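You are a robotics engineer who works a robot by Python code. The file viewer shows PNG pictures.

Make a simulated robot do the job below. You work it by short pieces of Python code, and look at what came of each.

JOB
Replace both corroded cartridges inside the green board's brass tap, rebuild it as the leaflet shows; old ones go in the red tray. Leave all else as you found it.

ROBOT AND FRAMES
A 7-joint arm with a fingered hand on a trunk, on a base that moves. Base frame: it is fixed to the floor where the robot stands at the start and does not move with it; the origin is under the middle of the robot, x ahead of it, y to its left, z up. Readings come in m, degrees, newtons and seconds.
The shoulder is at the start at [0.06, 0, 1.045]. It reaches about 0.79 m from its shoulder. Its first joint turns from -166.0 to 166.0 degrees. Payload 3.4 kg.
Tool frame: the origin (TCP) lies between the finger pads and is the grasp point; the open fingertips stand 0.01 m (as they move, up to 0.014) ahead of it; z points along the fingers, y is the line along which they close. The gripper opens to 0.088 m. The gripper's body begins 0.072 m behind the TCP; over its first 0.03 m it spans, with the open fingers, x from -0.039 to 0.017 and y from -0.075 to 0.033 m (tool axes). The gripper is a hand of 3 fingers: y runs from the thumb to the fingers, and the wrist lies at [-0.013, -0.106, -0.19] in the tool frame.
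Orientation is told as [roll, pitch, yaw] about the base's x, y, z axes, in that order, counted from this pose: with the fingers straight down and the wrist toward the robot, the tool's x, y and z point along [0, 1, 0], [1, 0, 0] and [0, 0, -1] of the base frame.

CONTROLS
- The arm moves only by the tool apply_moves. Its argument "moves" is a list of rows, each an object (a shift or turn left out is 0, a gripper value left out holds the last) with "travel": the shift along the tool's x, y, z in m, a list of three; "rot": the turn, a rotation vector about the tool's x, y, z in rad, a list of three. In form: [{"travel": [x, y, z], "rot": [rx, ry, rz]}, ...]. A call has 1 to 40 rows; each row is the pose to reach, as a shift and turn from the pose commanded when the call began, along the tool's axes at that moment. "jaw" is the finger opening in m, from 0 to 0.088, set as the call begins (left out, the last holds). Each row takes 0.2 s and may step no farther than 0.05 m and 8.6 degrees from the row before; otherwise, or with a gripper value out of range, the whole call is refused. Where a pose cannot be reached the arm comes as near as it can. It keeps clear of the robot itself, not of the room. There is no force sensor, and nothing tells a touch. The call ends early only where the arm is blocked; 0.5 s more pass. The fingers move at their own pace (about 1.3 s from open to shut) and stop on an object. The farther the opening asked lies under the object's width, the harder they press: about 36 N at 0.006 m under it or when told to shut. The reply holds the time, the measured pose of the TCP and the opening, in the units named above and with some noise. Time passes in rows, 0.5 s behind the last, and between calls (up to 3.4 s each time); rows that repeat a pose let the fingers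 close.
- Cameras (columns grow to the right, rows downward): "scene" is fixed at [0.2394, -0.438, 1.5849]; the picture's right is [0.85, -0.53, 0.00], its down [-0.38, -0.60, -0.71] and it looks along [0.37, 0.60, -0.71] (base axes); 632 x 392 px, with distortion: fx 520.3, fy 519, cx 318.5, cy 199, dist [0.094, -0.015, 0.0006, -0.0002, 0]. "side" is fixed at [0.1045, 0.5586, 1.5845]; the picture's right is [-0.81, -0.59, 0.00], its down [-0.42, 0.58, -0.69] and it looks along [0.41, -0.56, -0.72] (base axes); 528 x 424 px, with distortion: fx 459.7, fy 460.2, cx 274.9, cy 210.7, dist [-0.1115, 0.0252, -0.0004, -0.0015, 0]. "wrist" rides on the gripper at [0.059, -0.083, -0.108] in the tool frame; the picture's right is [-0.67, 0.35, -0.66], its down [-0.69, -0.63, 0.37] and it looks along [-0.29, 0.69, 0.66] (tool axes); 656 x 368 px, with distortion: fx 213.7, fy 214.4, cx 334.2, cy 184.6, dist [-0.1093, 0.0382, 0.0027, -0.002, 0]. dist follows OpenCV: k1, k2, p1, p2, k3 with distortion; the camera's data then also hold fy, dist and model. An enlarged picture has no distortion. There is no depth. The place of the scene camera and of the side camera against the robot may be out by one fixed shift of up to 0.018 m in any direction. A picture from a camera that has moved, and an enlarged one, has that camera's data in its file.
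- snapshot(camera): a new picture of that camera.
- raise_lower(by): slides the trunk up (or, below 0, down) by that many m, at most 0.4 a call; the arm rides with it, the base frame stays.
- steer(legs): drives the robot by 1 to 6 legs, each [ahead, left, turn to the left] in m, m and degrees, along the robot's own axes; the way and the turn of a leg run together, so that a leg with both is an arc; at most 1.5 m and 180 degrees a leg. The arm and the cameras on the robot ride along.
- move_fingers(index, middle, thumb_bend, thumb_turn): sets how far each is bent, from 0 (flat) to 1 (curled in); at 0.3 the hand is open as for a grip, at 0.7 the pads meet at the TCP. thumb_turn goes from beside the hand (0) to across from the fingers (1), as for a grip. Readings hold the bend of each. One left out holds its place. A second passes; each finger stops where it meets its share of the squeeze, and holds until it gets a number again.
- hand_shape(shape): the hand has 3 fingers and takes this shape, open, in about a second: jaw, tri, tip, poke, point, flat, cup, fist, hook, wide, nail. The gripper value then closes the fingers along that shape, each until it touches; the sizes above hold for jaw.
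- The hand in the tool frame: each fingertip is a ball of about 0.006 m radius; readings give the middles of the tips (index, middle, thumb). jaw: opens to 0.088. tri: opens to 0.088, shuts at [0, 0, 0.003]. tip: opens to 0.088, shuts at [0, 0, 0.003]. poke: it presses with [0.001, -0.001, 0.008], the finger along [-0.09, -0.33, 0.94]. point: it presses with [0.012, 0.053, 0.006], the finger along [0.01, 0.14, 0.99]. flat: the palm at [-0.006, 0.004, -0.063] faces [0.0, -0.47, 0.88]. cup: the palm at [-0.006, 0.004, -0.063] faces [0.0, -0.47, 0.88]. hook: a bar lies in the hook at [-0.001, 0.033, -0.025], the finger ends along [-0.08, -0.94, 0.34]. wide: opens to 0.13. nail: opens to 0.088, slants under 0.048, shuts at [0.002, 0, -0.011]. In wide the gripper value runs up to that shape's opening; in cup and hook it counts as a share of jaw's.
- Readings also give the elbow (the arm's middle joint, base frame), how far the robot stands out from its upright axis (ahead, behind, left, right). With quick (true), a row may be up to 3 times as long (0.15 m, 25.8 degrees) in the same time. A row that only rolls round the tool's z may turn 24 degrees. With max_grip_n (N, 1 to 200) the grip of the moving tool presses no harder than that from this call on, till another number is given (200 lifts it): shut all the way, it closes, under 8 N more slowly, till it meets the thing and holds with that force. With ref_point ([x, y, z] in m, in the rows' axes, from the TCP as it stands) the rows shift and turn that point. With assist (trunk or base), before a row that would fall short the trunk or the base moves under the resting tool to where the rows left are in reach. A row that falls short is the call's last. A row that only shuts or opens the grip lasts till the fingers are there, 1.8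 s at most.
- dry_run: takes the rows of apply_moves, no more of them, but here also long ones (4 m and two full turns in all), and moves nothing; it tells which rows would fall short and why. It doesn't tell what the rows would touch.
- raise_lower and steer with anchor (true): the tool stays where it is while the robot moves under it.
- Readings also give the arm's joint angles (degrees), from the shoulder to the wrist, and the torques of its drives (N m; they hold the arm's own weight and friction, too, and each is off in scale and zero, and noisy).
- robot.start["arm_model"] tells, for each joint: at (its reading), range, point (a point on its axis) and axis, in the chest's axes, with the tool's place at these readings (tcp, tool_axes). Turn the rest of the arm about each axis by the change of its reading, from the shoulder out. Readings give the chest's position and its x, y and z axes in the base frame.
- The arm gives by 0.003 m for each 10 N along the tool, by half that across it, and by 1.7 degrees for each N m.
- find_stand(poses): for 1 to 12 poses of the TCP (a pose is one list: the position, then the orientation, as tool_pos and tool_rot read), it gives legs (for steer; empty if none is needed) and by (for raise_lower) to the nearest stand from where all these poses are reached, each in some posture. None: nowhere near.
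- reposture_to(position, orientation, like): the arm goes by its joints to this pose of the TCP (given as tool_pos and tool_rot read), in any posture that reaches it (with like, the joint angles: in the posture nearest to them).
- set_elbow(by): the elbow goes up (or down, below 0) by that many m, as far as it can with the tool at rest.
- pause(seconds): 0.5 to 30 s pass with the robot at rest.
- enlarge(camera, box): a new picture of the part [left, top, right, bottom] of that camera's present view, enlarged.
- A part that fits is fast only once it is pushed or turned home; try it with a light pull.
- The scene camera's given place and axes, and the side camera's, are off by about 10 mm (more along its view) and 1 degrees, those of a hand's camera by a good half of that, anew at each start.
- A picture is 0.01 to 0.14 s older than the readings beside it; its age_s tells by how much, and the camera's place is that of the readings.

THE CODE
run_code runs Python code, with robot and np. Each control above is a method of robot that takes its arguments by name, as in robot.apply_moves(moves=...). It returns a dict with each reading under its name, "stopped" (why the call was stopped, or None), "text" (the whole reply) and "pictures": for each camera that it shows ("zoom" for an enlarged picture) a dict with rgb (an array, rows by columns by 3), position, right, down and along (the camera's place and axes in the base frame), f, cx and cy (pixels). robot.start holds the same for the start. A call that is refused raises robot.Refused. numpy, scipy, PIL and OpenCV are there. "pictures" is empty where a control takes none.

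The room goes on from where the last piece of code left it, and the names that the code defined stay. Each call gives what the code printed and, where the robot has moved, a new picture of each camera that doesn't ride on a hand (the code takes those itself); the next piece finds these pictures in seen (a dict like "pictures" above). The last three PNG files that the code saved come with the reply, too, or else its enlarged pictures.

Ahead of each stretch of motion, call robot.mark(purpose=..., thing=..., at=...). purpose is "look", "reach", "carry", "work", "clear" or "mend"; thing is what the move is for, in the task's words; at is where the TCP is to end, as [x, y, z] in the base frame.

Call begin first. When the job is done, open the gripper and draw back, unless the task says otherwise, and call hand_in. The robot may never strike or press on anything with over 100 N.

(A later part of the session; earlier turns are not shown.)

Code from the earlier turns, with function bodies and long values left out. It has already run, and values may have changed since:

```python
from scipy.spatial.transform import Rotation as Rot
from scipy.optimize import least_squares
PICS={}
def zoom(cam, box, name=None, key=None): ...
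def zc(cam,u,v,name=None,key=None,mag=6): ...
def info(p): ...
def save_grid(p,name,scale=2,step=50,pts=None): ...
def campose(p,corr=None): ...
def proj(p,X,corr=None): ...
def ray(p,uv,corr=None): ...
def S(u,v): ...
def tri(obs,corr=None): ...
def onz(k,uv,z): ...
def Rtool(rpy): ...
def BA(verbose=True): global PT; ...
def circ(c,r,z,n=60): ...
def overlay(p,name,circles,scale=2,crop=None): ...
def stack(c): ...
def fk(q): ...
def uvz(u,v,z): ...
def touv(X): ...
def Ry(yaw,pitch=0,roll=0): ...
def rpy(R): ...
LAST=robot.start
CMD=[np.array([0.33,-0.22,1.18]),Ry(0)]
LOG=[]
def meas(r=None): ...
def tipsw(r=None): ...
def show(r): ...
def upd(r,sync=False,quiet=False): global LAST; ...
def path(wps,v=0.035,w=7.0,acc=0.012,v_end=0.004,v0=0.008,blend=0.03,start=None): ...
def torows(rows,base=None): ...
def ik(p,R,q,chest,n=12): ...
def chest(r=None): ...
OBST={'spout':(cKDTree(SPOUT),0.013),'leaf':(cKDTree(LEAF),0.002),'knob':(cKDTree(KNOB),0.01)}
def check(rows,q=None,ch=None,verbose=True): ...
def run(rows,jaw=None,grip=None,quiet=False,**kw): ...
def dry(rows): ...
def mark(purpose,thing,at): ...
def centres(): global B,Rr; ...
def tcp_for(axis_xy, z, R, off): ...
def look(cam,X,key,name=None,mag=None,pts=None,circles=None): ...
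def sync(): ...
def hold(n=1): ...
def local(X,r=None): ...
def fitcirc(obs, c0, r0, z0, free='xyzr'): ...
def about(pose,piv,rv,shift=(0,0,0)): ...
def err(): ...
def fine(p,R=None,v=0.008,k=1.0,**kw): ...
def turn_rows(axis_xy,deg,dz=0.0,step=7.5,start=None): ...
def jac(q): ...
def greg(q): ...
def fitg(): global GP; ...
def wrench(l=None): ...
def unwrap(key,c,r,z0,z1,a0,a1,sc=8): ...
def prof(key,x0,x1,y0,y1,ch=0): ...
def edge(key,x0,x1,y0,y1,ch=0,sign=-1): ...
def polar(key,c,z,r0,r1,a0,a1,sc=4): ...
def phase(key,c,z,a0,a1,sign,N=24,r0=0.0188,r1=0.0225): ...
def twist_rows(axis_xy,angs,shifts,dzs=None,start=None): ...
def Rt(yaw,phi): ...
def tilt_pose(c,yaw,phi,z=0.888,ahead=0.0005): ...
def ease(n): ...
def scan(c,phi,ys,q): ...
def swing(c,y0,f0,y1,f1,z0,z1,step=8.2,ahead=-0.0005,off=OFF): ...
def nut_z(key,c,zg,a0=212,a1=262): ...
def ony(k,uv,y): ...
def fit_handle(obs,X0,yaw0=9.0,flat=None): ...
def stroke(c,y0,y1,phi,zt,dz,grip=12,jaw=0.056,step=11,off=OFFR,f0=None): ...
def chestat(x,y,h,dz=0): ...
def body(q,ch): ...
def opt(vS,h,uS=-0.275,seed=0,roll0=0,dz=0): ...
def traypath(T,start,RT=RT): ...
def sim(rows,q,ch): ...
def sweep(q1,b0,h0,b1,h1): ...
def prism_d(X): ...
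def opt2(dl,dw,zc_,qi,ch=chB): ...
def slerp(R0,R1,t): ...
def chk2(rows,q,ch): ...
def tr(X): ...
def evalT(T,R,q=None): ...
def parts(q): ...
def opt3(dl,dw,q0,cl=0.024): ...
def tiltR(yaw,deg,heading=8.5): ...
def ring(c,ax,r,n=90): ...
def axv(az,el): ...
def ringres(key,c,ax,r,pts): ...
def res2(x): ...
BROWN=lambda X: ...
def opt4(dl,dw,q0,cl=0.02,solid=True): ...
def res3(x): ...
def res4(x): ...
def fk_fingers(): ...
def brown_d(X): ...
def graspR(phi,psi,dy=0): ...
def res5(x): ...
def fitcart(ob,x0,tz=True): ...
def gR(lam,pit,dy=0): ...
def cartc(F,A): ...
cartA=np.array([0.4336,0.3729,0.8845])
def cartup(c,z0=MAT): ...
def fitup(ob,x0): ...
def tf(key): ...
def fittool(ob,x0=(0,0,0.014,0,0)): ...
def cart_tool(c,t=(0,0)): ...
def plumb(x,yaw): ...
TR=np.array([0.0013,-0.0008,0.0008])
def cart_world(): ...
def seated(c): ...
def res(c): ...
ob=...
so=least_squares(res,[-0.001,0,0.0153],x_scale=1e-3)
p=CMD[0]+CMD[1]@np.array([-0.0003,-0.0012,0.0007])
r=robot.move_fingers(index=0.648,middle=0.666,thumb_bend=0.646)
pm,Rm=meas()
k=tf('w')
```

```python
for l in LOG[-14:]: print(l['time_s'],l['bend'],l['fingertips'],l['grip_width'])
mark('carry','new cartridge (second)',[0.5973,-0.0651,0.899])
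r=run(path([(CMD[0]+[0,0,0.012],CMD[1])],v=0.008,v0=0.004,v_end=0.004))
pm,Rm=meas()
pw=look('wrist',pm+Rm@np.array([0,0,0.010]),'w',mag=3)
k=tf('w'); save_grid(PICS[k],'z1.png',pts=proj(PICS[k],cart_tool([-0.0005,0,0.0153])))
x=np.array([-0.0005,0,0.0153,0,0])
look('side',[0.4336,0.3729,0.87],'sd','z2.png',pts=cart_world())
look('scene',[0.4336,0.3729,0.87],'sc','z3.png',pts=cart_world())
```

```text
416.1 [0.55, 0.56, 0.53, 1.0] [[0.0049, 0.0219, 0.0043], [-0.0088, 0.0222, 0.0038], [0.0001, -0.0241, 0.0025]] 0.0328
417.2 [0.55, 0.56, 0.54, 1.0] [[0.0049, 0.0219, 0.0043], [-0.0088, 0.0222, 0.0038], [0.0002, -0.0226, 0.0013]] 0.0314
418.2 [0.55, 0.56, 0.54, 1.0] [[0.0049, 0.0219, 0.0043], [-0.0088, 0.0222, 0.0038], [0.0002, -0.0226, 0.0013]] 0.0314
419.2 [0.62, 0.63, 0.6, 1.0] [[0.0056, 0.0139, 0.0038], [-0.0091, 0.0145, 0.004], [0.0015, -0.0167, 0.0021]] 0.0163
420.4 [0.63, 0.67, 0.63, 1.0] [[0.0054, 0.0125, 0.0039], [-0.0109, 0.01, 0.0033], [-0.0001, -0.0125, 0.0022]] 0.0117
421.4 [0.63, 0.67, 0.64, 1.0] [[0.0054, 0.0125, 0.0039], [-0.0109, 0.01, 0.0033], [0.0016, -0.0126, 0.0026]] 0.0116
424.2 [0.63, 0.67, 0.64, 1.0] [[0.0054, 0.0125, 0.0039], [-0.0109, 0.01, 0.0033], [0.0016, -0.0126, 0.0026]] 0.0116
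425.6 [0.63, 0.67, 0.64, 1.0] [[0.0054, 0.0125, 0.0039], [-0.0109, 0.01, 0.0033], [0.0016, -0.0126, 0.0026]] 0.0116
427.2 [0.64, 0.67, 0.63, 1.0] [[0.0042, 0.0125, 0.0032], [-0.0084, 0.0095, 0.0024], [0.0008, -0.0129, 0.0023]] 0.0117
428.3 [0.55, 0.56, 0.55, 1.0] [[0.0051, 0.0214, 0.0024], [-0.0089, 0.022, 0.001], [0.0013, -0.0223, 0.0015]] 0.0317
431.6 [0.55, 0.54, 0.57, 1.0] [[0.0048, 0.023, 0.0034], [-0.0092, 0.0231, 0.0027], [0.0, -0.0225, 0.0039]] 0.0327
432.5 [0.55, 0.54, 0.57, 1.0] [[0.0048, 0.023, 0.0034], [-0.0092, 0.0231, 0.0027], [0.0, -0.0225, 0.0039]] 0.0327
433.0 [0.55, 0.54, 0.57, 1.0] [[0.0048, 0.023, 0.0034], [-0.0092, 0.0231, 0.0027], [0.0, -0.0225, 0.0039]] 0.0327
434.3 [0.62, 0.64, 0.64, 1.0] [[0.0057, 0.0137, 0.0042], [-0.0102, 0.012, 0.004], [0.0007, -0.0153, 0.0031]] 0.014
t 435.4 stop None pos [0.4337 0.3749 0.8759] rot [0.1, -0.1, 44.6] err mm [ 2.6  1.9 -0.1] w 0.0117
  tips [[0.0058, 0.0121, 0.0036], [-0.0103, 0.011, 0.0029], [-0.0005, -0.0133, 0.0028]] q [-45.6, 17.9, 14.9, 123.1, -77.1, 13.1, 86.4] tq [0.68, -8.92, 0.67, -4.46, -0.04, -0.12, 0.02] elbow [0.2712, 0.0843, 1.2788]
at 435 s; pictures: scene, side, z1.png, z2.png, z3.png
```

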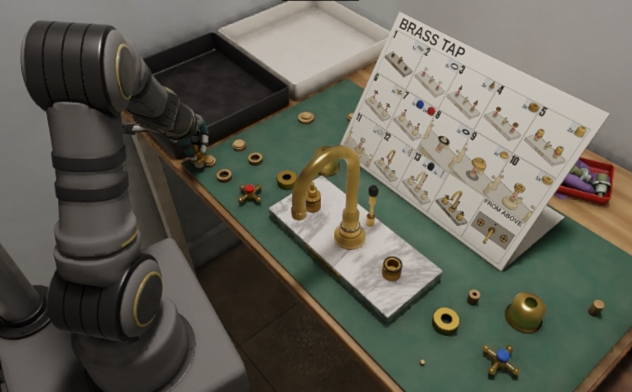

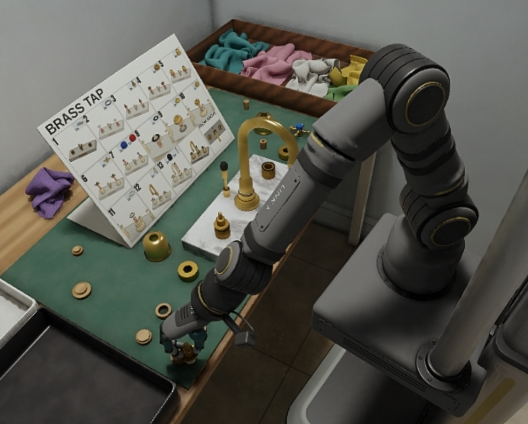

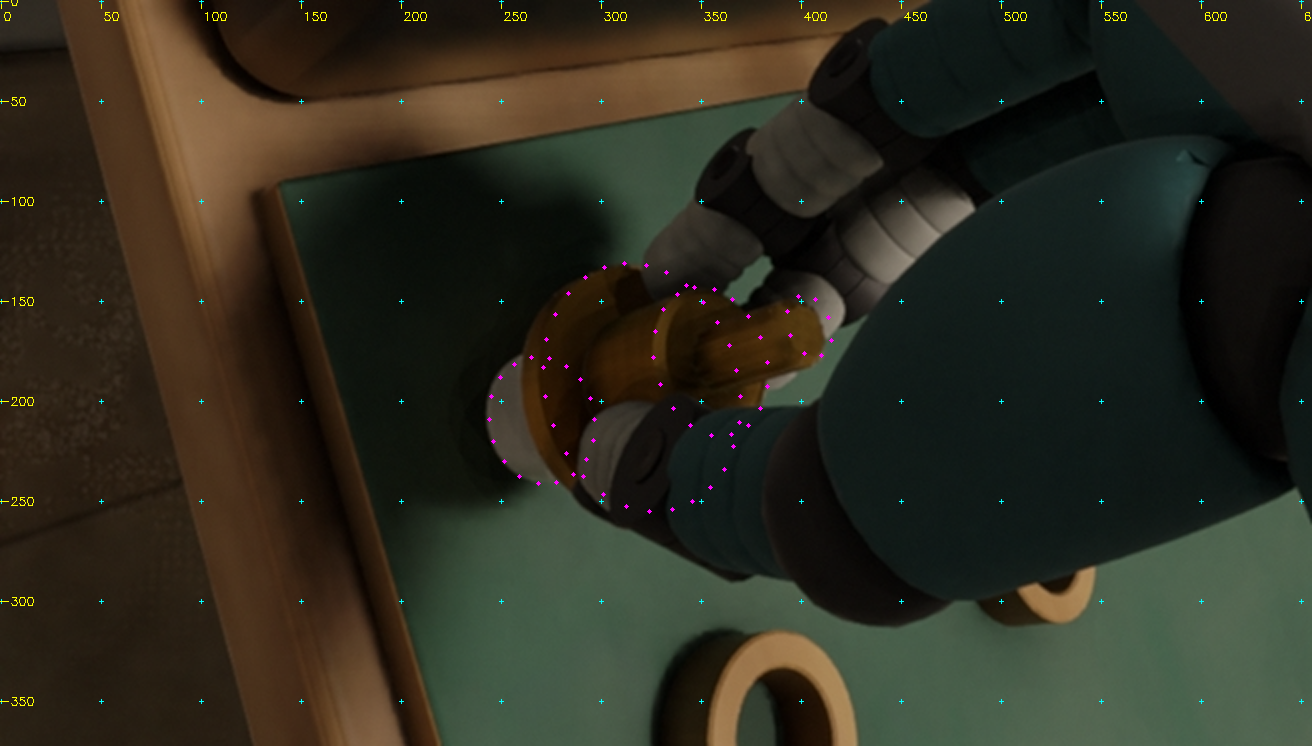

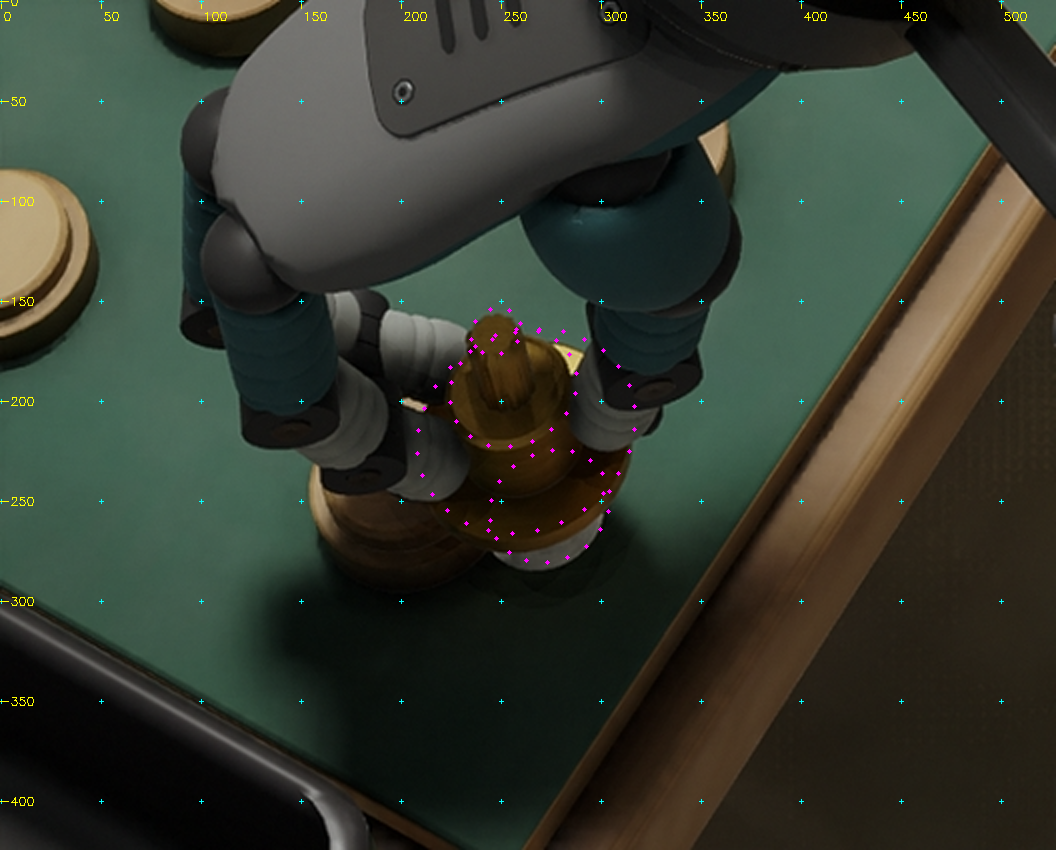

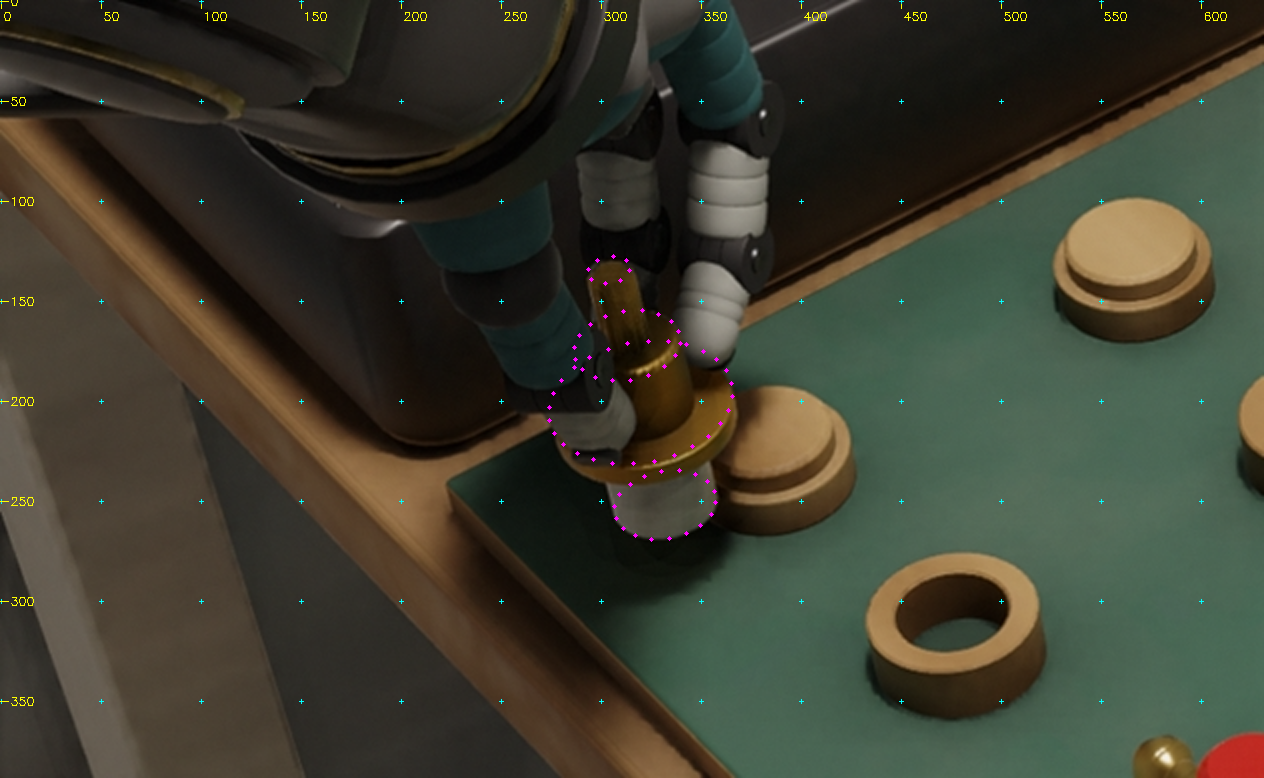

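```python
ob=[('w',-0.0045,0.0157,[(625,263),(585,280),(552,318),(538,365),(545,420),(565,462)]),
    ('w',-0.0175,0.009,[(700,288),(668,305),(653,345),(660,385)]),
    ('w',0.0198,0.0088,[(487,415),(496,372),(503,460),(540,485)]),
    ('w',-0.0345,0.0035,[(823,335),(812,306),(815,358),(778,335)])]
x=fittool(ob,(-0.0005,0,0.0153,0,0))
BoreB=np.array([0.5973,-0.0651])
Ri,se=plumb(x,45)
print(rpy(Ri),se)
tgt=np.r_[BoreB,0.884+0.010]-Ri@se
print(tgt)
rows=path([(CMD[0]+[0.005,-0.005,0.06],CMD[1]),([0.53,0.22,1.12],Ry(45)),([0.58,0.07,1.175],Ry(45)),([0.595,-0.03,1.17],Ri),([tgt[0],tgt[1]-0.02,1.05],Ri),(tgt+[0,0,0.04],Ri),(tgt,Ri)],v=0.04,blend=0.05)
check(rows); print(sim(rows,np.array(LAST['joint angles']),chest())[::2])
print(list(OBST.keys()))
P=np.array([p+R@se for p,R in rows]); print(np.round(P,3))
```

```text
tool: flange underside [-0.0009  0.0007  0.0172] tilt deg [0.4 0.4] rms 2.7 stub end [-0.0007  0.0009  0.037 ]
[-0.4396  0.3537 44.9986] [-0.0007  0.0009  0.037 ]
[ 0.5962 -0.0648  0.931 ]
rows 24 clear {'spout': (0.05, 21, 3), 'leaf': (0.151, 23, 1), 'knob': (0.051, 23, 1)} ikerr 0.0001 q [  13.   15.  -12.  114.   52.   50. -104.] elbow [ 0.2938 -0.0278  1.2881]
[[ -42.   15.   18.  123.  -68.   14.   77.    0.]
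 [ -25.    6.   33.  123.  -34.   18.   40.    0.]
 [ -11.   -5.   35.  121.    4.   26.   -1.    0.]
 [ -10.  -11.   25.  116.   17.   38.  -19.    0.]
 [  -7.  -12.   16.  108.   21.   50.  -30.    0.]
 [  -4.  -11.    7.  102.   25.   60.  -41.    0.]
 [   1.   -7.   -2.   93.   28.   69.  -52.    0.]
 [   6.   -1.   -9.   88.   32.   75.  -63.    0.]
 [  10.    3.  -13.   94.   36.   72.  -76.    0.]
 [  12.    7.  -15.  103.   41.   64.  -88.    0.]
 [  12.   10.  -13.  111.   47.   55.  -97.    0.]
 [  13.   14.  -13.  114.   51.   51. -103.    0.]]
['spout', 'leaf', 'knob']
[[ 0.433  0.372  0.853]
 [ 0.436  0.369  0.878]
 [ 0.445  0.355  0.91 ]
 [ 0.459  0.334  0.941]
 [ 0.473  0.311  0.969]
 [ 0.488  0.288  0.998]
 [ 0.502  0.265  1.027]
 [ 0.517  0.242  1.055]
 [ 0.531  0.213  1.078]
 [ 0.544  0.181  1.096]
 [ 0.556  0.146  1.11 ]
 [ 0.568  0.111  1.123]
 [ 0.578  0.074  1.132]
 [ 0.586  0.035  1.136]
 [ 0.592 -0.003  1.131]
 [ 0.595 -0.035  1.108]
 [ 0.597 -0.057  1.075]
 [ 0.597 -0.072  1.039]
 [ 0.597 -0.078  1.   ]
 [ 0.597 -0.073  0.965]
 [ 0.597 -0.067  0.937]
 [ 0.597 -0.065  0.916]
 [ 0.597 -0.065  0.901]
 [ 0.597 -0.065  0.894]]
at 435 s; pictures: none, as the robot has not moved
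```

```python
for a,b in zip(LOG[:-1],LOG[1:]):
    if np.linalg.norm(np.array(a['tool_pos'])-b['tool_pos'])>0.15: print(a['time_s'],np.round(a['tool_pos'],3),a['tool_rot'],np.round(a['joint angles']),'->',b['time_s'],np.round(b['tool_pos'],3),b['tool_rot'],np.round(b['joint angles']), b['chest position'])
q0=np.array(LAST['joint angles'])
for wps in ([(CMD[0]+[0.008,-0.003,0.05],CMD[1]),([0.60,0.27,1.03],Ry(55)),([0.64,0.09,1.16],Ry(65)),([0.635,-0.04,1.15],Ry(60)),([tgt[0]+0.005,tgt[1]-0.02,1.02],Ri),(tgt+[0,0,0.04],Ri),(tgt,Ri)],):
    rows=path(wps,v=0.04,blend=0.05); check(rows); print(sim(rows,q0,chest())[::2])
```

```text
1.4 [ 0.469 -0.22   1.18 ] [0.0, 0.0, 0.0] [ 44. -12.  -9.  97.  28.  73. -56.] -> 4.4 [ 0.596 -0.061  0.956] [0.0, 0.1, 53.3] [  27.   15.    3.  109.   44.   56. -102.] [0.1399, -0.0003, 1.0434]
8.9 [ 0.592 -0.064  0.926] [0.0, -0.2, 53.8] [  28.   18.    3.  111.   46.   54. -108.] -> 12.5 [ 0.645 -0.266  0.86 ] [0.0, -0.2, 53.8] [  42.   58.   -2.   58.   40.   74. -112.] [0.1387, 0.0004, 1.0454]
15.7 [ 0.645 -0.266  0.843] [-4.5, 4.4, 53.8] [  40.   54.   -2.   66.   39.   64. -115.] -> 18.9 [ 0.596 -0.064  0.896] [-0.2, -0.1, 25.2] [ 27.  13.   5. 124.  60.  29. -97.] [0.1385, 0.0014, 1.0444]
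22.4 [ 0.593 -0.064  0.888] [-0.2, -0.1, 25.2] [  27.   14.    6.  125.   62.   28. -100.] -> 26.5 [ 0.736 -0.228  0.864] [0.0, 0.3, 15.4] [ 31.  52.  -1.  67.  42.  42. -75.] [0.1393, 0.0007, 1.0444]
28.6 [ 0.734 -0.229  0.852] [0.0, 0.3, 15.5] [ 32.  54.  -0.  67.  42.  41. -76.] -> 31.7 [ 0.593 -0.064  0.9  ] [0.2, 0.0, 20.1] [ 25.  11.   4. 126.  61.  26. -93.] [0.1388, 0.0011, 1.0448]
177.6 [ 0.625 -0.176  0.842] [10.1, 0.0, 35.5] [  36.   43.   -1.   89.   49.   56. -100.] -> 182.4 [0.566 0.135 0.95 ] [0.2, -0.2, -35.3] [ 30.  15.  69. 122. -62.  59. 109.] [0.1392, 0.0009, 1.045]
187.2 [0.566 0.138 0.93 ] [0.1, -0.2, -35.3] [ 25.  19.  65. 122. -67.  59. 114.] -> 190.9 [0.484 0.246 0.857] [0.1, -0.2, -35.3] [ -8.  37.  56. 119. -74.  73. 141.] [0.1392, 0.0013, 1.0446]
322.1 [0.565 0.137 0.956] [0.1, 0.0, 0.1] [  0.  -4.  25. 130. -36.  23.  55.] -> 324.6 [0.696 0.119 1.168] [0.1, -9.9, 0.1] [  1.   7.  19.  83. -20.  47.  25.] [0.1396, 0.0017, 1.0445]
324.6 [0.696 0.119 1.168] [0.1, -9.9, 0.1] [  1.   7.  19.  83. -20.  47.  25.] -> 327.0 [ 0.826 -0.089  1.169] [0.1, -10.0, 8.7] [  1.   7.  19.  83. -20.  47.  25.] [0.2943, -0.285, 1.0446]
327.0 [ 0.826 -0.089  1.169] [0.1, -10.0, 8.7] [  1.   7.  19.  83. -20.  47.  25.] -> 331.1 [ 1.064 -0.099  0.925] [74.1, 22.1, -20.9] [11. 78. 20. 32. 49. 28. 19.] [0.2947, -0.285, 1.0446]
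336.5 [ 1.058 -0.084  0.882] [71.0, 20.2, -18.9] [ 7. 88. 17. 20. 46. 31. 19.] -> 343.4 [ 0.596 -0.064  0.912] [-0.1, 0.0, 91.9] [  57.    6.   72.  135.   48.   39. -106.] [0.2939, -0.2849, 1.0445]
348.7 [ 0.597 -0.066  0.953] [-0.1, 0.0, 91.9] [  57.  -12.   68.  132.   60.   57. -109.] -> 355.3 [ 1.053 -0.072  0.9  ] [71.9, 18.9, -17.1] [ 9. 82. 24. 29. 45. 27. 14.] [0.2947, -0.2849, 1.0444]
355.3 [ 1.053 -0.072  0.9  ] [71.9, 18.9, -17.1] [ 9. 82. 24. 29. 45. 27. 14.] -> 360.7 [ 0.962 -0.223  0.917] [-17.6, -22.5, 48.6] [ 52.  58.  56.  86.  16.   8. -91.] [0.2944, -0.2853, 1.0444]
389.1 [ 1.078 -0.227  0.85 ] [23.1, -13.8, -22.5] [ -1.  75. -19.  39.  33.  13.  13.] -> 392.9 [ 1.061 -0.072  0.888] [77.8, 16.8, -17.0] [ 8. 89. 24. 22. 58. 28.  3.] [0.2948, -0.2849, 1.0444]
396.2 [ 1.067 -0.085  0.933] [77.8, 16.9, -17.1] [10. 82. 22. 27. 56. 29.  8.] -> 400.8 [ 0.815 -0.09   1.166] [-0.1, -10.0, 8.5] [ -1.   4.  16.  87. -19.  45.  25.] [0.2939, -0.286, 1.0444]
400.8 [ 0.815 -0.09   1.166] [-0.1, -10.0, 8.5] [ -1.   4.  16.  87. -19.  45.  25.] -> 403.3 [0.683 0.12  1.165] [0.0, -10.1, 0.3] [ -1.   4.  16.  86. -19.  45.  25.] [0.1383, 0.0006, 1.0455]
403.3 [0.683 0.12  1.165] [0.0, -10.1, 0.3] [ -1.   4.  16.  86. -19.  45.  25.] -> 406.4 [0.599 0.304 0.872] [0.1, 0.0, 4.8] [-32.  31.  13. 104. -65.  31.  90.] [0.1385, 0.0007, 1.0455]
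421.4 [0.575 0.281 0.875] [0.1, 0.0, 4.8] [-34.  25.  11. 113. -68.  28.  96.] -> 424.2 [0.564 0.136 0.924] [2.9, -1.2, 3.1] [-14.   0.   8. 135. -50.  13.  67.] [0.1383, 0.0003, 1.0455]
428.3 [0.566 0.136 0.899] [3.2, -1.3, 2.9] [-16.   4.   6. 136. -77.  10.  94.] -> 431.6 [0.432 0.374 0.871] [0.1, -0.1, 44.6] [-46.  18.  14. 123. -80.  13.  90.] [0.1381, 0.0011, 1.0446]
rows 25 clear {'spout': (0.05, 22, 3), 'leaf': (0.151, 24, 1), 'knob': (0.051, 24, 1)} ikerr 0.0002 q [ 67.  21.  48. 114.  29.  40. -88.] elbow [ 0.2664 -0.0929  1.2807]
[[-42.  16.  18. 123. -68.  14.  77.   0.]
 [-23.  10.  33. 121. -36.  17.  38.   0.]
 [  2.  10.  47. 115.  -6.  22.  -3.   0.]
 [ 15.  14.  51. 104.   3.  32. -24.   0.]
 [ 26.  15.  54.  96.  10.  44. -39.   0.]
 [ 36.  15.  55.  88.  16.  57. -50.   0.]
 [ 41.  19.  54.  76.  15.  71. -57.   0.]
 [ 48.  21.  52.  71.  16.  78. -63.   0.]
 [ 57.  20.  50.  75.  19.  78. -70.   0.]
 [ 67.  15.  49.  93.  26.  65. -78.   0.]
 [ 70.  14.  49. 107.  30.  52. -84.   0.]
 [ 68.  18.  49. 113.  30.  44. -87.   0.]
 [ 67.  21.  48. 114.  29.  40. -88.   0.]]
at 435 s; pictures: none, as the robot has not moved
```

```python
wps=[(CMD[0]+[0.008,-0.003,0.05],CMD[1]),([0.60,0.27,1.03],Ry(50)),([0.65,0.09,1.16],Ry(55)),([0.645,-0.04,1.15],Ry(55)),([tgt[0]+0.008,tgt[1]-0.02,1.02],Ri),(tgt+[0,0,0.04],Ri),(tgt,Ri)]
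rows=path(wps,v=0.036,blend=0.05,acc=0.009); check(rows)
mark('carry','new cartridge (second)',tgt)
r=run(rows)
pm,Rm=meas()
pw=look('wrist',pm+Rm@np.array([0,0,0.025]),'w',mag=3)
k=tf('w'); save_grid(PICS[k],'z1.png',pts=proj(PICS[k],cart_tool(x[:3],x[3:])))
bo=[circ(BoreB,0.0096,0.884,24)]
look('side',[*BoreB,0.90],'sd','z2.png',pts=cart_world(),circles=bo)
look('scene',[*BoreB,0.90],'sc','z3.png',pts=cart_world(),circles=bo)
print('stub end',pm+TR+Rm@se)
```

```text
rows 27 clear {'spout': (0.05, 24, 3), 'leaf': (0.151, 26, 1), 'knob': (0.051, 26, 1)} ikerr 0.0001 q [ 62.  19.  42. 114.  33.  41. -91.] elbow [ 0.2703 -0.083   1.2833]
t 442.1 stop None pos [ 0.5965 -0.0641  0.9323] rot [-0.6, 0.2, 44.9] err mm [0.3 0.7 1.3] w 0.0121
  tips [[0.0048, 0.0142, 0.0033], [-0.0094, 0.0101, 0.0031], [-0.0007, -0.0129, 0.0024]] q [63.3, 19.0, 43.5, 114.1, 32.3, 41.0, -90.6] tq [0.68, -7.48, 1.67, -4.39, 0.39, 0.08, 0.02] elbow [0.2667, -0.0865, 1.2818]
stub end [ 0.5991 -0.0652  0.8961]
at 442 s; pictures: scene, side, z1.png, z2.png, z3.png
```

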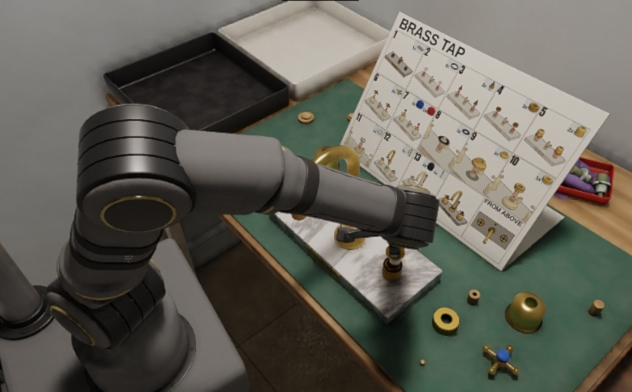

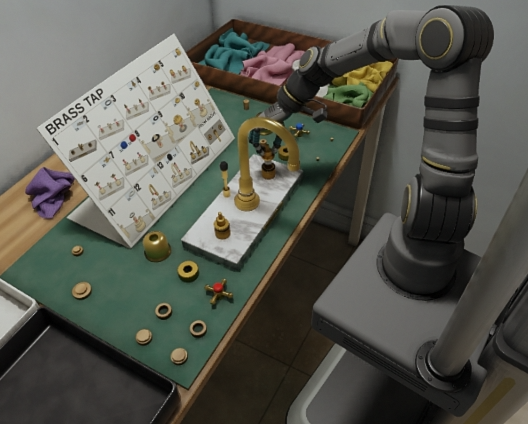

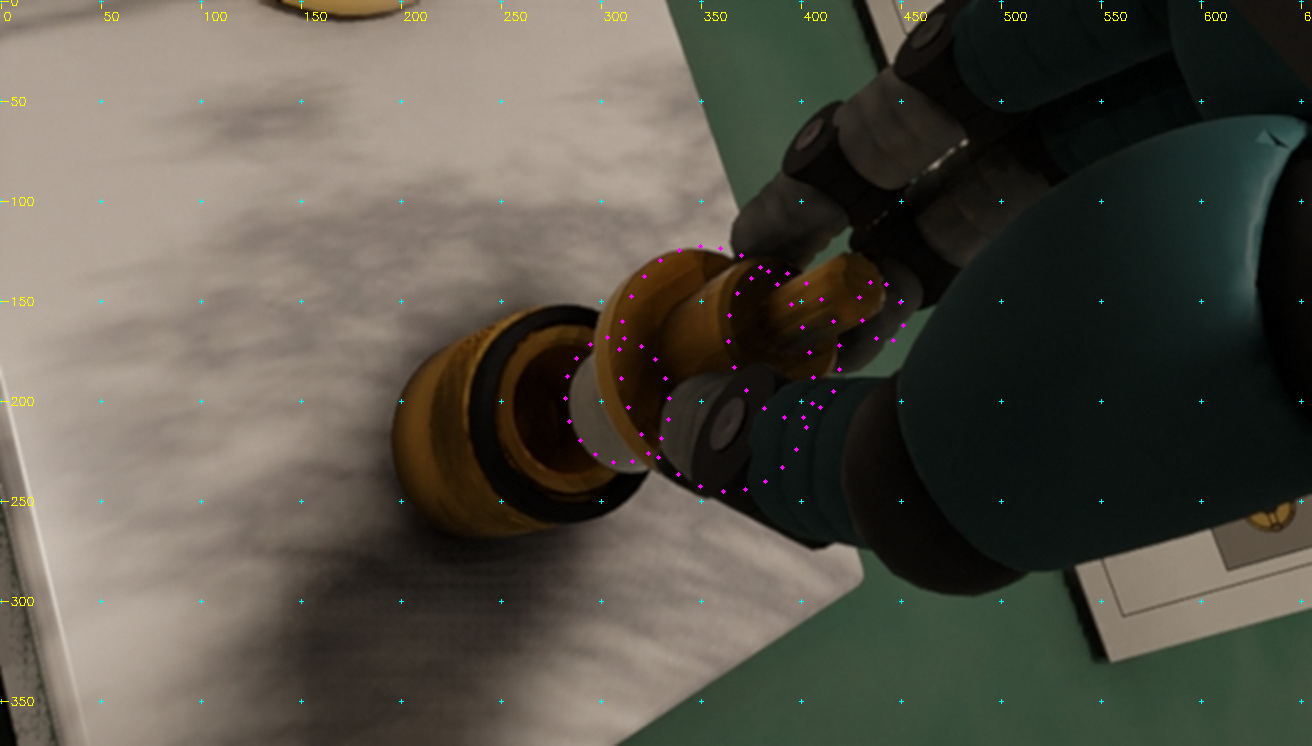

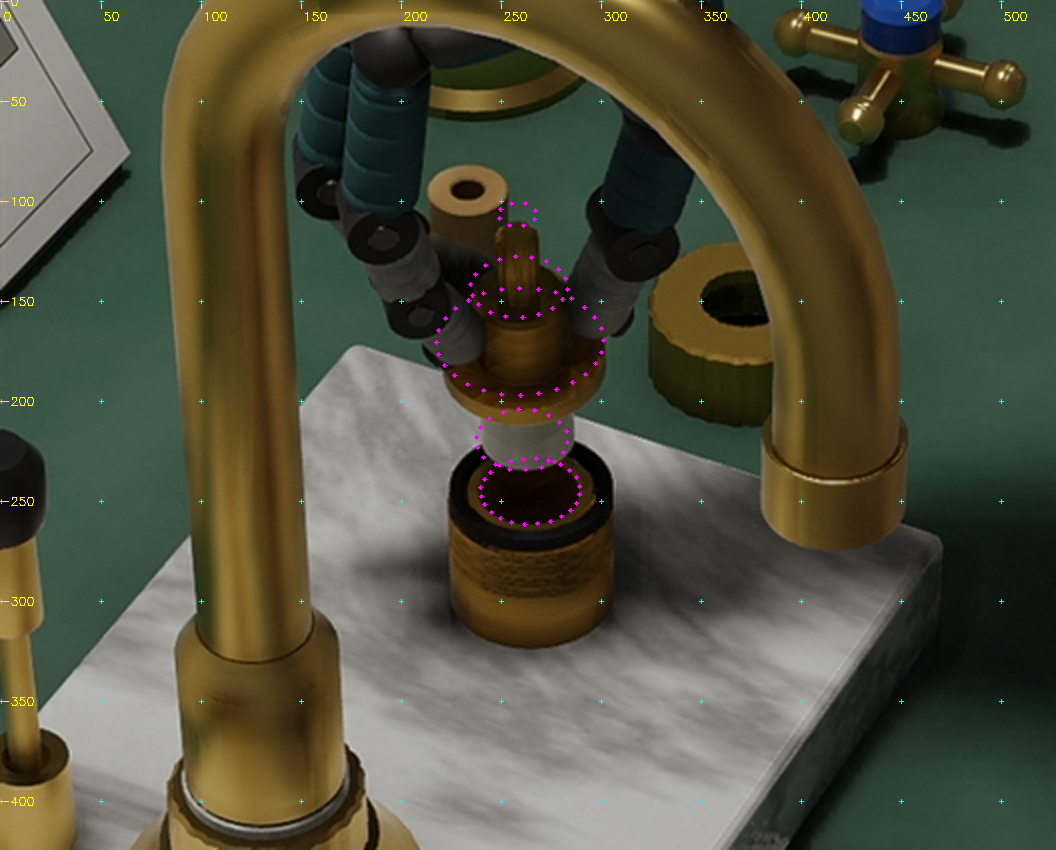

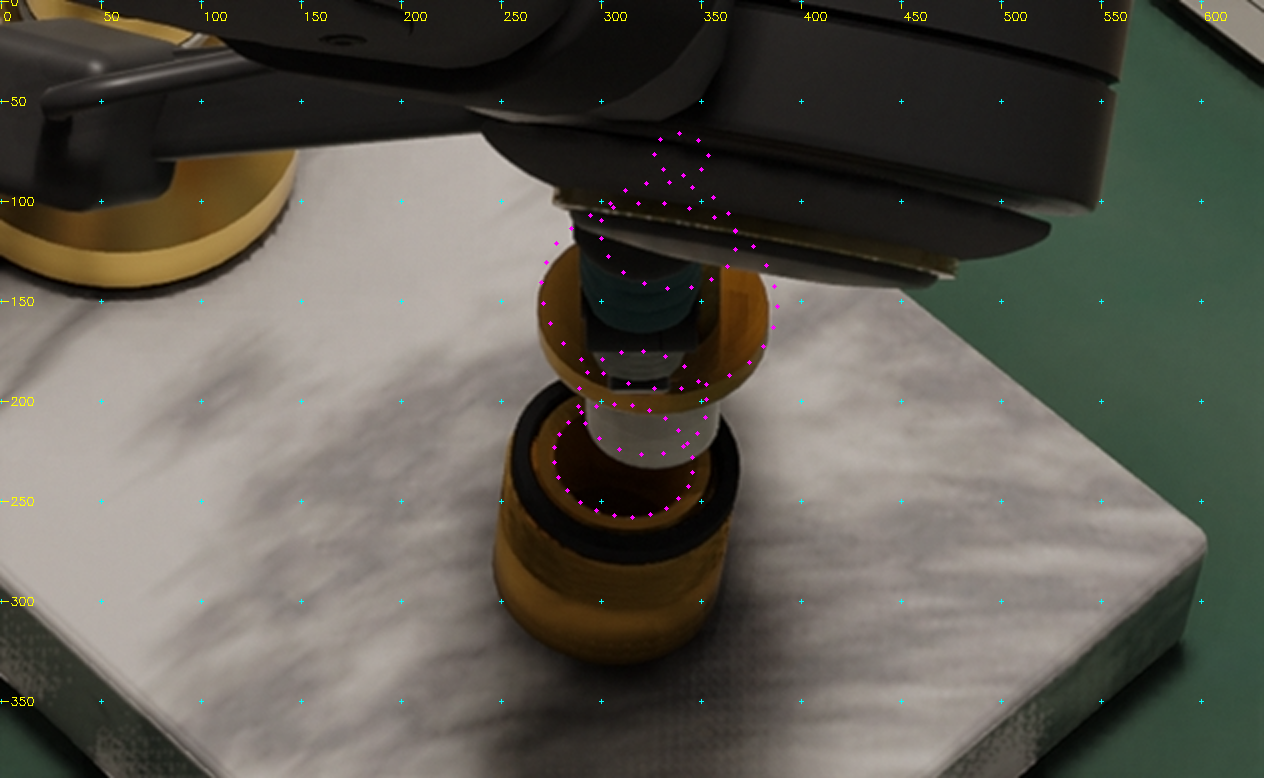

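```python
ob=[('w',-0.0045,0.0157,[(700,248),(655,268),(620,310),(608,360),(615,410),(640,448)]),
    ('w',-0.0175,0.009,[(755,258),(725,285),(718,325),(728,362),(834,360)]),
    ('w',0.0198,0.0088,[(570,405),(580,368),(590,450),(635,472)]),
    ('w',-0.0345,0.0035,[(882,292),(852,253),(874,266)])]
x=fittool(ob,x)
obw=[('sd',0.0198,0.0088,[(487,453),(526,470),(566,452),(574,430)]),('sd',0,0.0157,[(448,382),(470,408),(525,425),(580,408),(603,372)]),('sd',-0.0345,0.0035,[(517,222),(498,234),(537,232)]),
     ('sc',0.0198,0.0088,[(587,428),(602,451),(655,467),(703,451),(718,424)]),('sc',0,0.0157,[(560,375),(600,402),(660,413),(720,398),(760,358)]),('sc',-0.0045,0.0157,[(538,308),(555,262),(769,312),(755,275)])]
def fitworld(obw,x0):
    def axx(x): a=np.array([x[3],x[4],-1.]); return a/np.linalg.norm(a)
    def res(x): return np.concatenate([ringres(k,x[:3]+s*axx(x),axx(x),r_,pts) for k,s,r_,pts in obw])
    so=least_squares(res,x0,x_scale=[1e-3]*3+[0.05]*2); xw=so.x
    print('world ref',np.round(xw[:3],4),'down axis deg',np.round(np.degrees(xw[3:]),1),'rms',round(so.fun.std(),1)); return xw,axx(xw)
xw,aw=fitworld(obw,[0.597,-0.065,0.915,0,0]); print('stub',xw[:3]+0.0198*aw)
pm,Rm=meas(); a=np.array([x[3],x[4],1.]); a/=np.linalg.norm(a); print('from wrist',pm+Rm@x[:3],np.degrees(Rm@a),pm+Rm@(x[:3]+0.0198*a))
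save_grid(PICS['wT'],'z1.png',pts=proj(PICS['wT'],np.vstack([cart_tool(x[:3],x[3:]),local(circ(BoreB,0.0096,0.884,24))])))
```

```text
tool: flange underside [-0.0004  0.      0.0164] tilt deg [-5.7 -0.9] rms 4.0 stub end [-0.0023 -0.0002  0.0361]
world ref [ 0.5982 -0.0655  0.9149] down axis deg [ 2.6 -5.9] rms 2.3
stub [ 0.5991 -0.0675  0.8952]
from wrist [ 0.5969 -0.0645  0.9159] [  3.6603  -5.1594 -56.9455] [ 0.5982 -0.0663  0.8962]
at 442 s; pictures: z1.png
```

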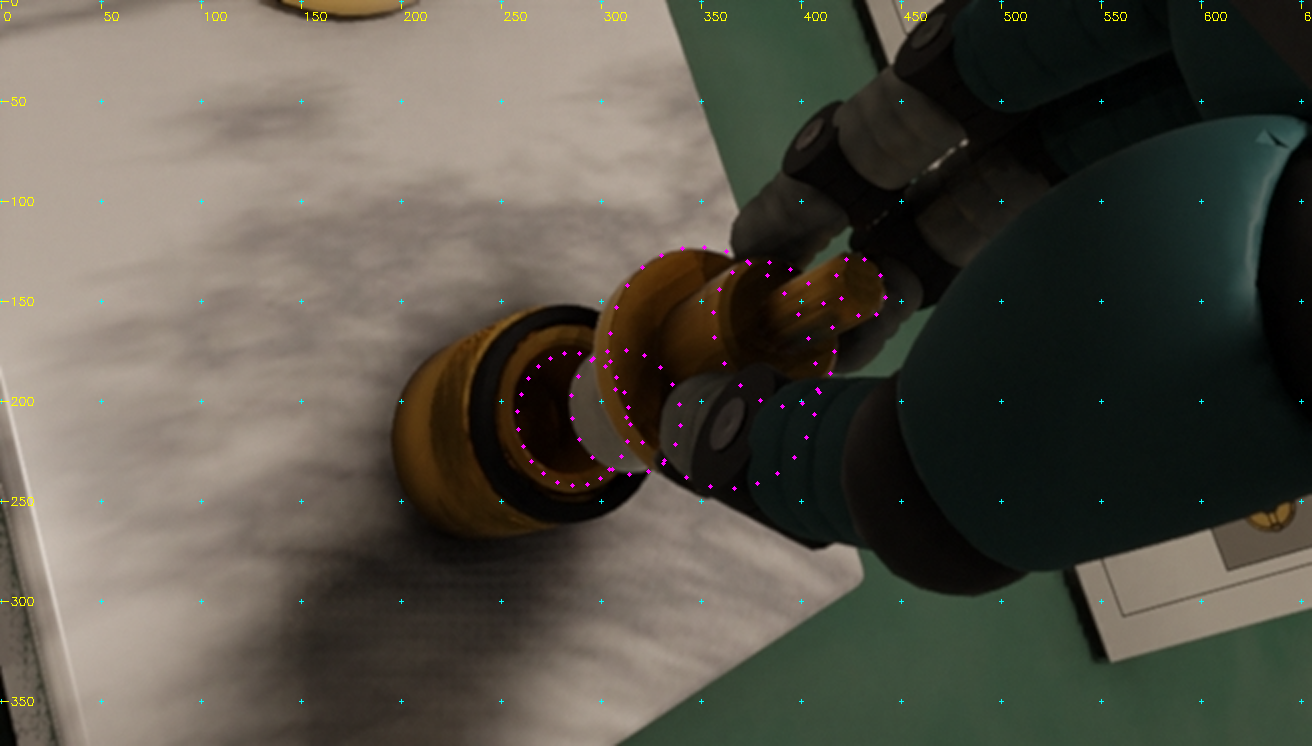

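```python
aw2=np.array([np.radians(3.1),np.radians(-5.5),-1.]); aw2/=np.linalg.norm(aw2)
ax=np.cross(aw2,[0,0,-1.]); dR=Rot.from_rotvec(ax/np.linalg.norm(ax)*np.arcsin(np.linalg.norm(ax))).as_matrix()
stub=np.array([0.5991,-0.0675,0.8952]); se=x[:3]+0.0198*a
Rn=dR@CMD[1]; goal=np.r_[BoreB,0.8875]
pn=CMD[0]+(goal-stub)+CMD[1]@se-Rn@se
r=run(path([(pn,Rn)],v=0.008,w=2.5,v0=0.004,v_end=0.002))
pm,Rm=meas()
pw=look('wrist',pm+Rm@np.array([0,0,0.025]),'w',mag=3)
k=tf('w'); save_grid(PICS[k],'z1.png',pts=proj(PICS[k],cart_tool(x[:3],x[3:])))
look('side',[*BoreB,0.90],'sd','z2.png',circles=cartup(BoreB,0.8875))
look('scene',[*BoreB,0.90],'sc','z3.png',circles=cartup(BoreB,0.8875))
print('stub end',pm+TR+Rm@se,wrench())
```

```text
t 443.2 stop None pos [ 0.5966 -0.0659  0.9235] rot [5.6, -1.4, 44.9] err mm [0.3 0.  0.1] w 0.0121
  tips [[0.0048, 0.0142, 0.0033], [-0.0094, 0.0101, 0.0031], [-0.0007, -0.0129, 0.0024]] q [62.4, 24.6, 41.6, 110.2, 30.9, 45.5, -88.5] tq [-0.29, -7.49, 1.58, -4.65, 0.29, 0.12, 0.05] elbow [0.2805, -0.1066, 1.2682]
stub end [ 0.5975 -0.0654  0.8881] [ 2.63 -0.99  0.3   0.15  0.67  0.37]
at 443 s; pictures: scene, side, z1.png, z2.png, z3.png
```

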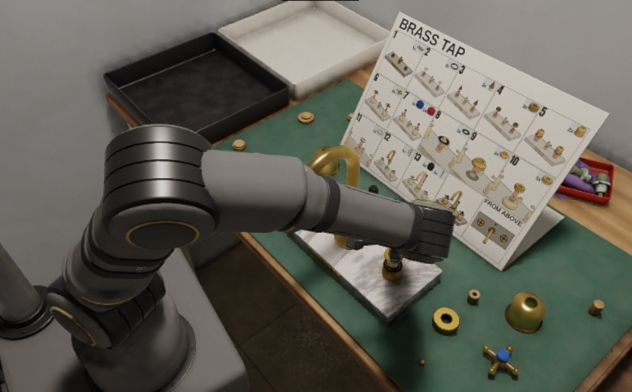

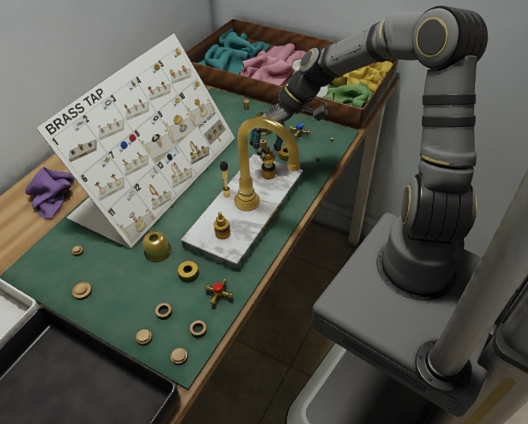

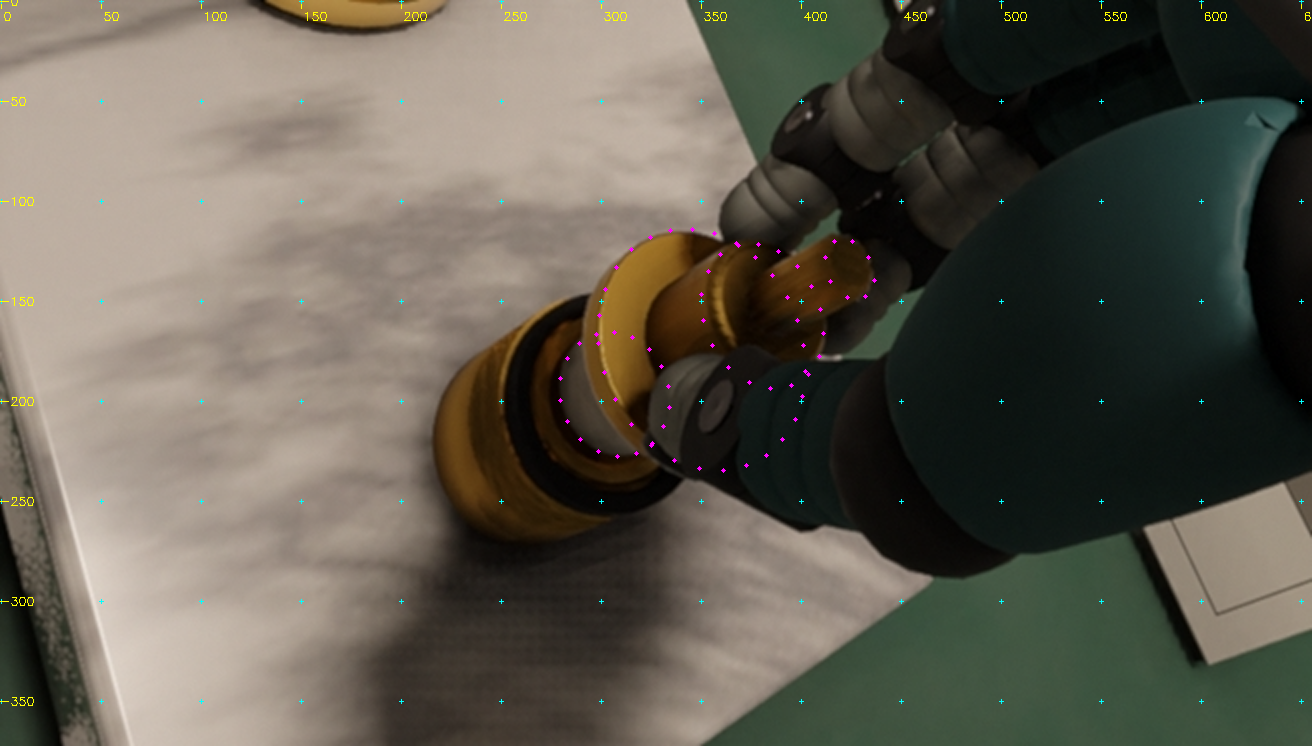

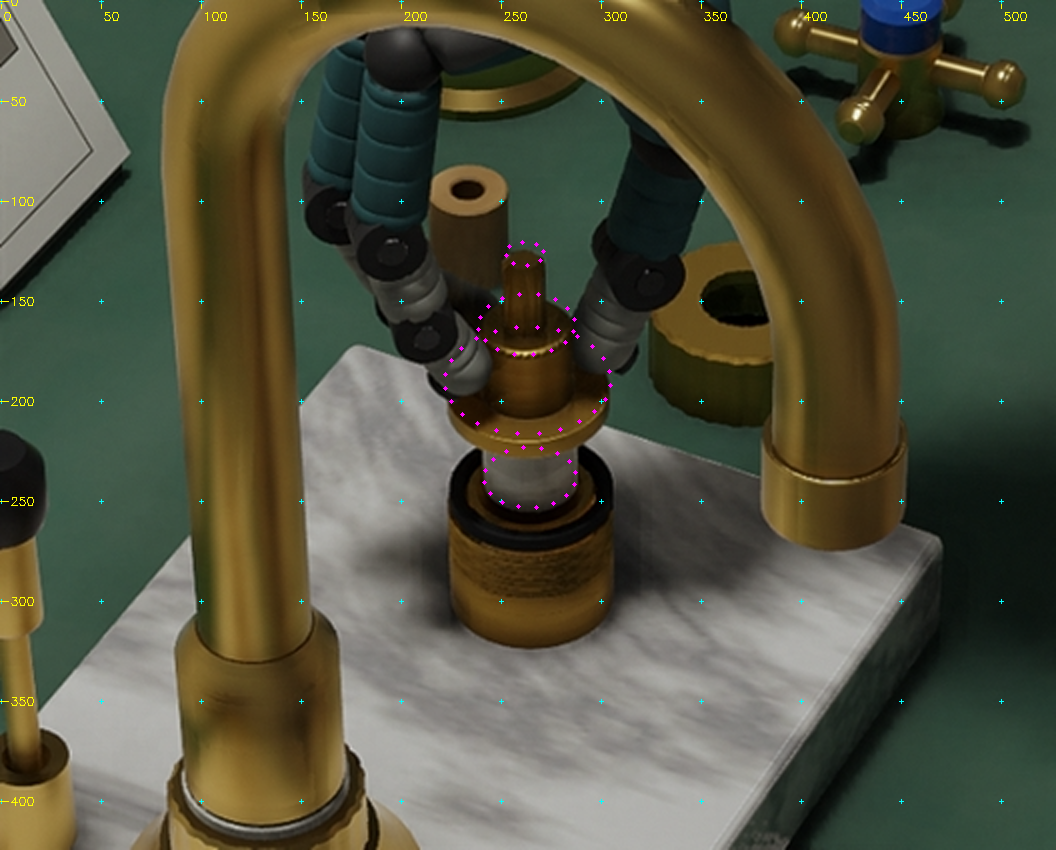

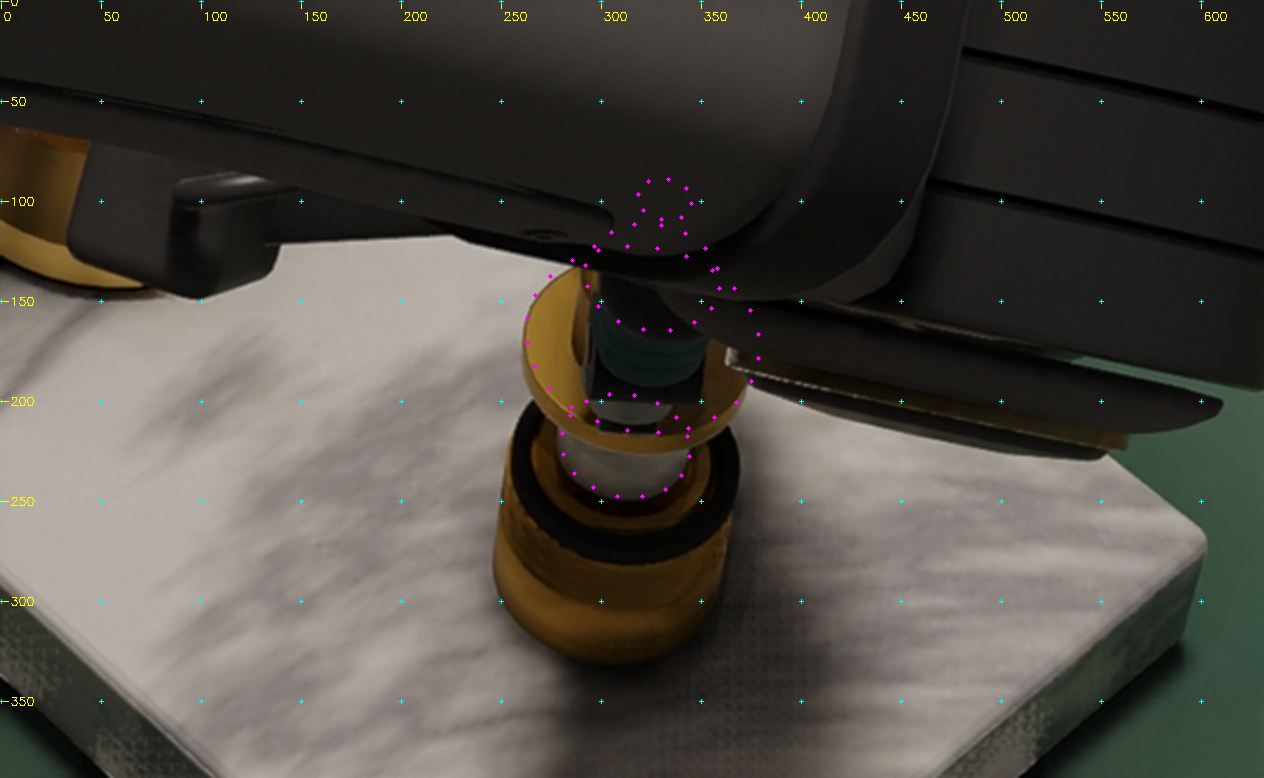

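```python
p=CMD[0]+[0.0002,-0.0002,-0.0255]
mark('work','new cartridge (second)',p)
r=run(path([(p,CMD[1])],v=0.005,v0=0.003,v_end=0.002))
pm,Rm=meas()
pw=look('wrist',pm+Rm@np.array([0,0,0.025]),'w',mag=3)
k=tf('w'); save_grid(PICS[k],'z1.png',pts=proj(PICS[k],cart_tool(x[:3],x[3:])))
look('side',[*BoreB,0.90],'sd','z2.png',circles=seated(BoreB))
look('scene',[*BoreB,0.90],'sc','z3.png',circles=seated(BoreB))
print(wrench())
```

```text
t 444.8 stop None pos [ 0.5973 -0.0666  0.8992] rot [5.7, -1.5, 44.9] err mm [ 0.8 -0.5  1.3] w 0.0121
  tips [[0.0048, 0.0142, 0.0033], [-0.0094, 0.0101, 0.0031], [-0.0007, -0.0129, 0.0024]] q [61.3, 28.5, 40.6, 110.6, 30.1, 42.0, -90.2] tq [-0.28, -6.7, 1.52, -3.36, 0.02, -0.14, -0.04] elbow [0.2908, -0.118, 1.2587]
[ 2.99 -0.35 -4.63  0.14  0.48  0.31]
at 445 s; pictures: scene, side, z1.png, z2.png, z3.png
```

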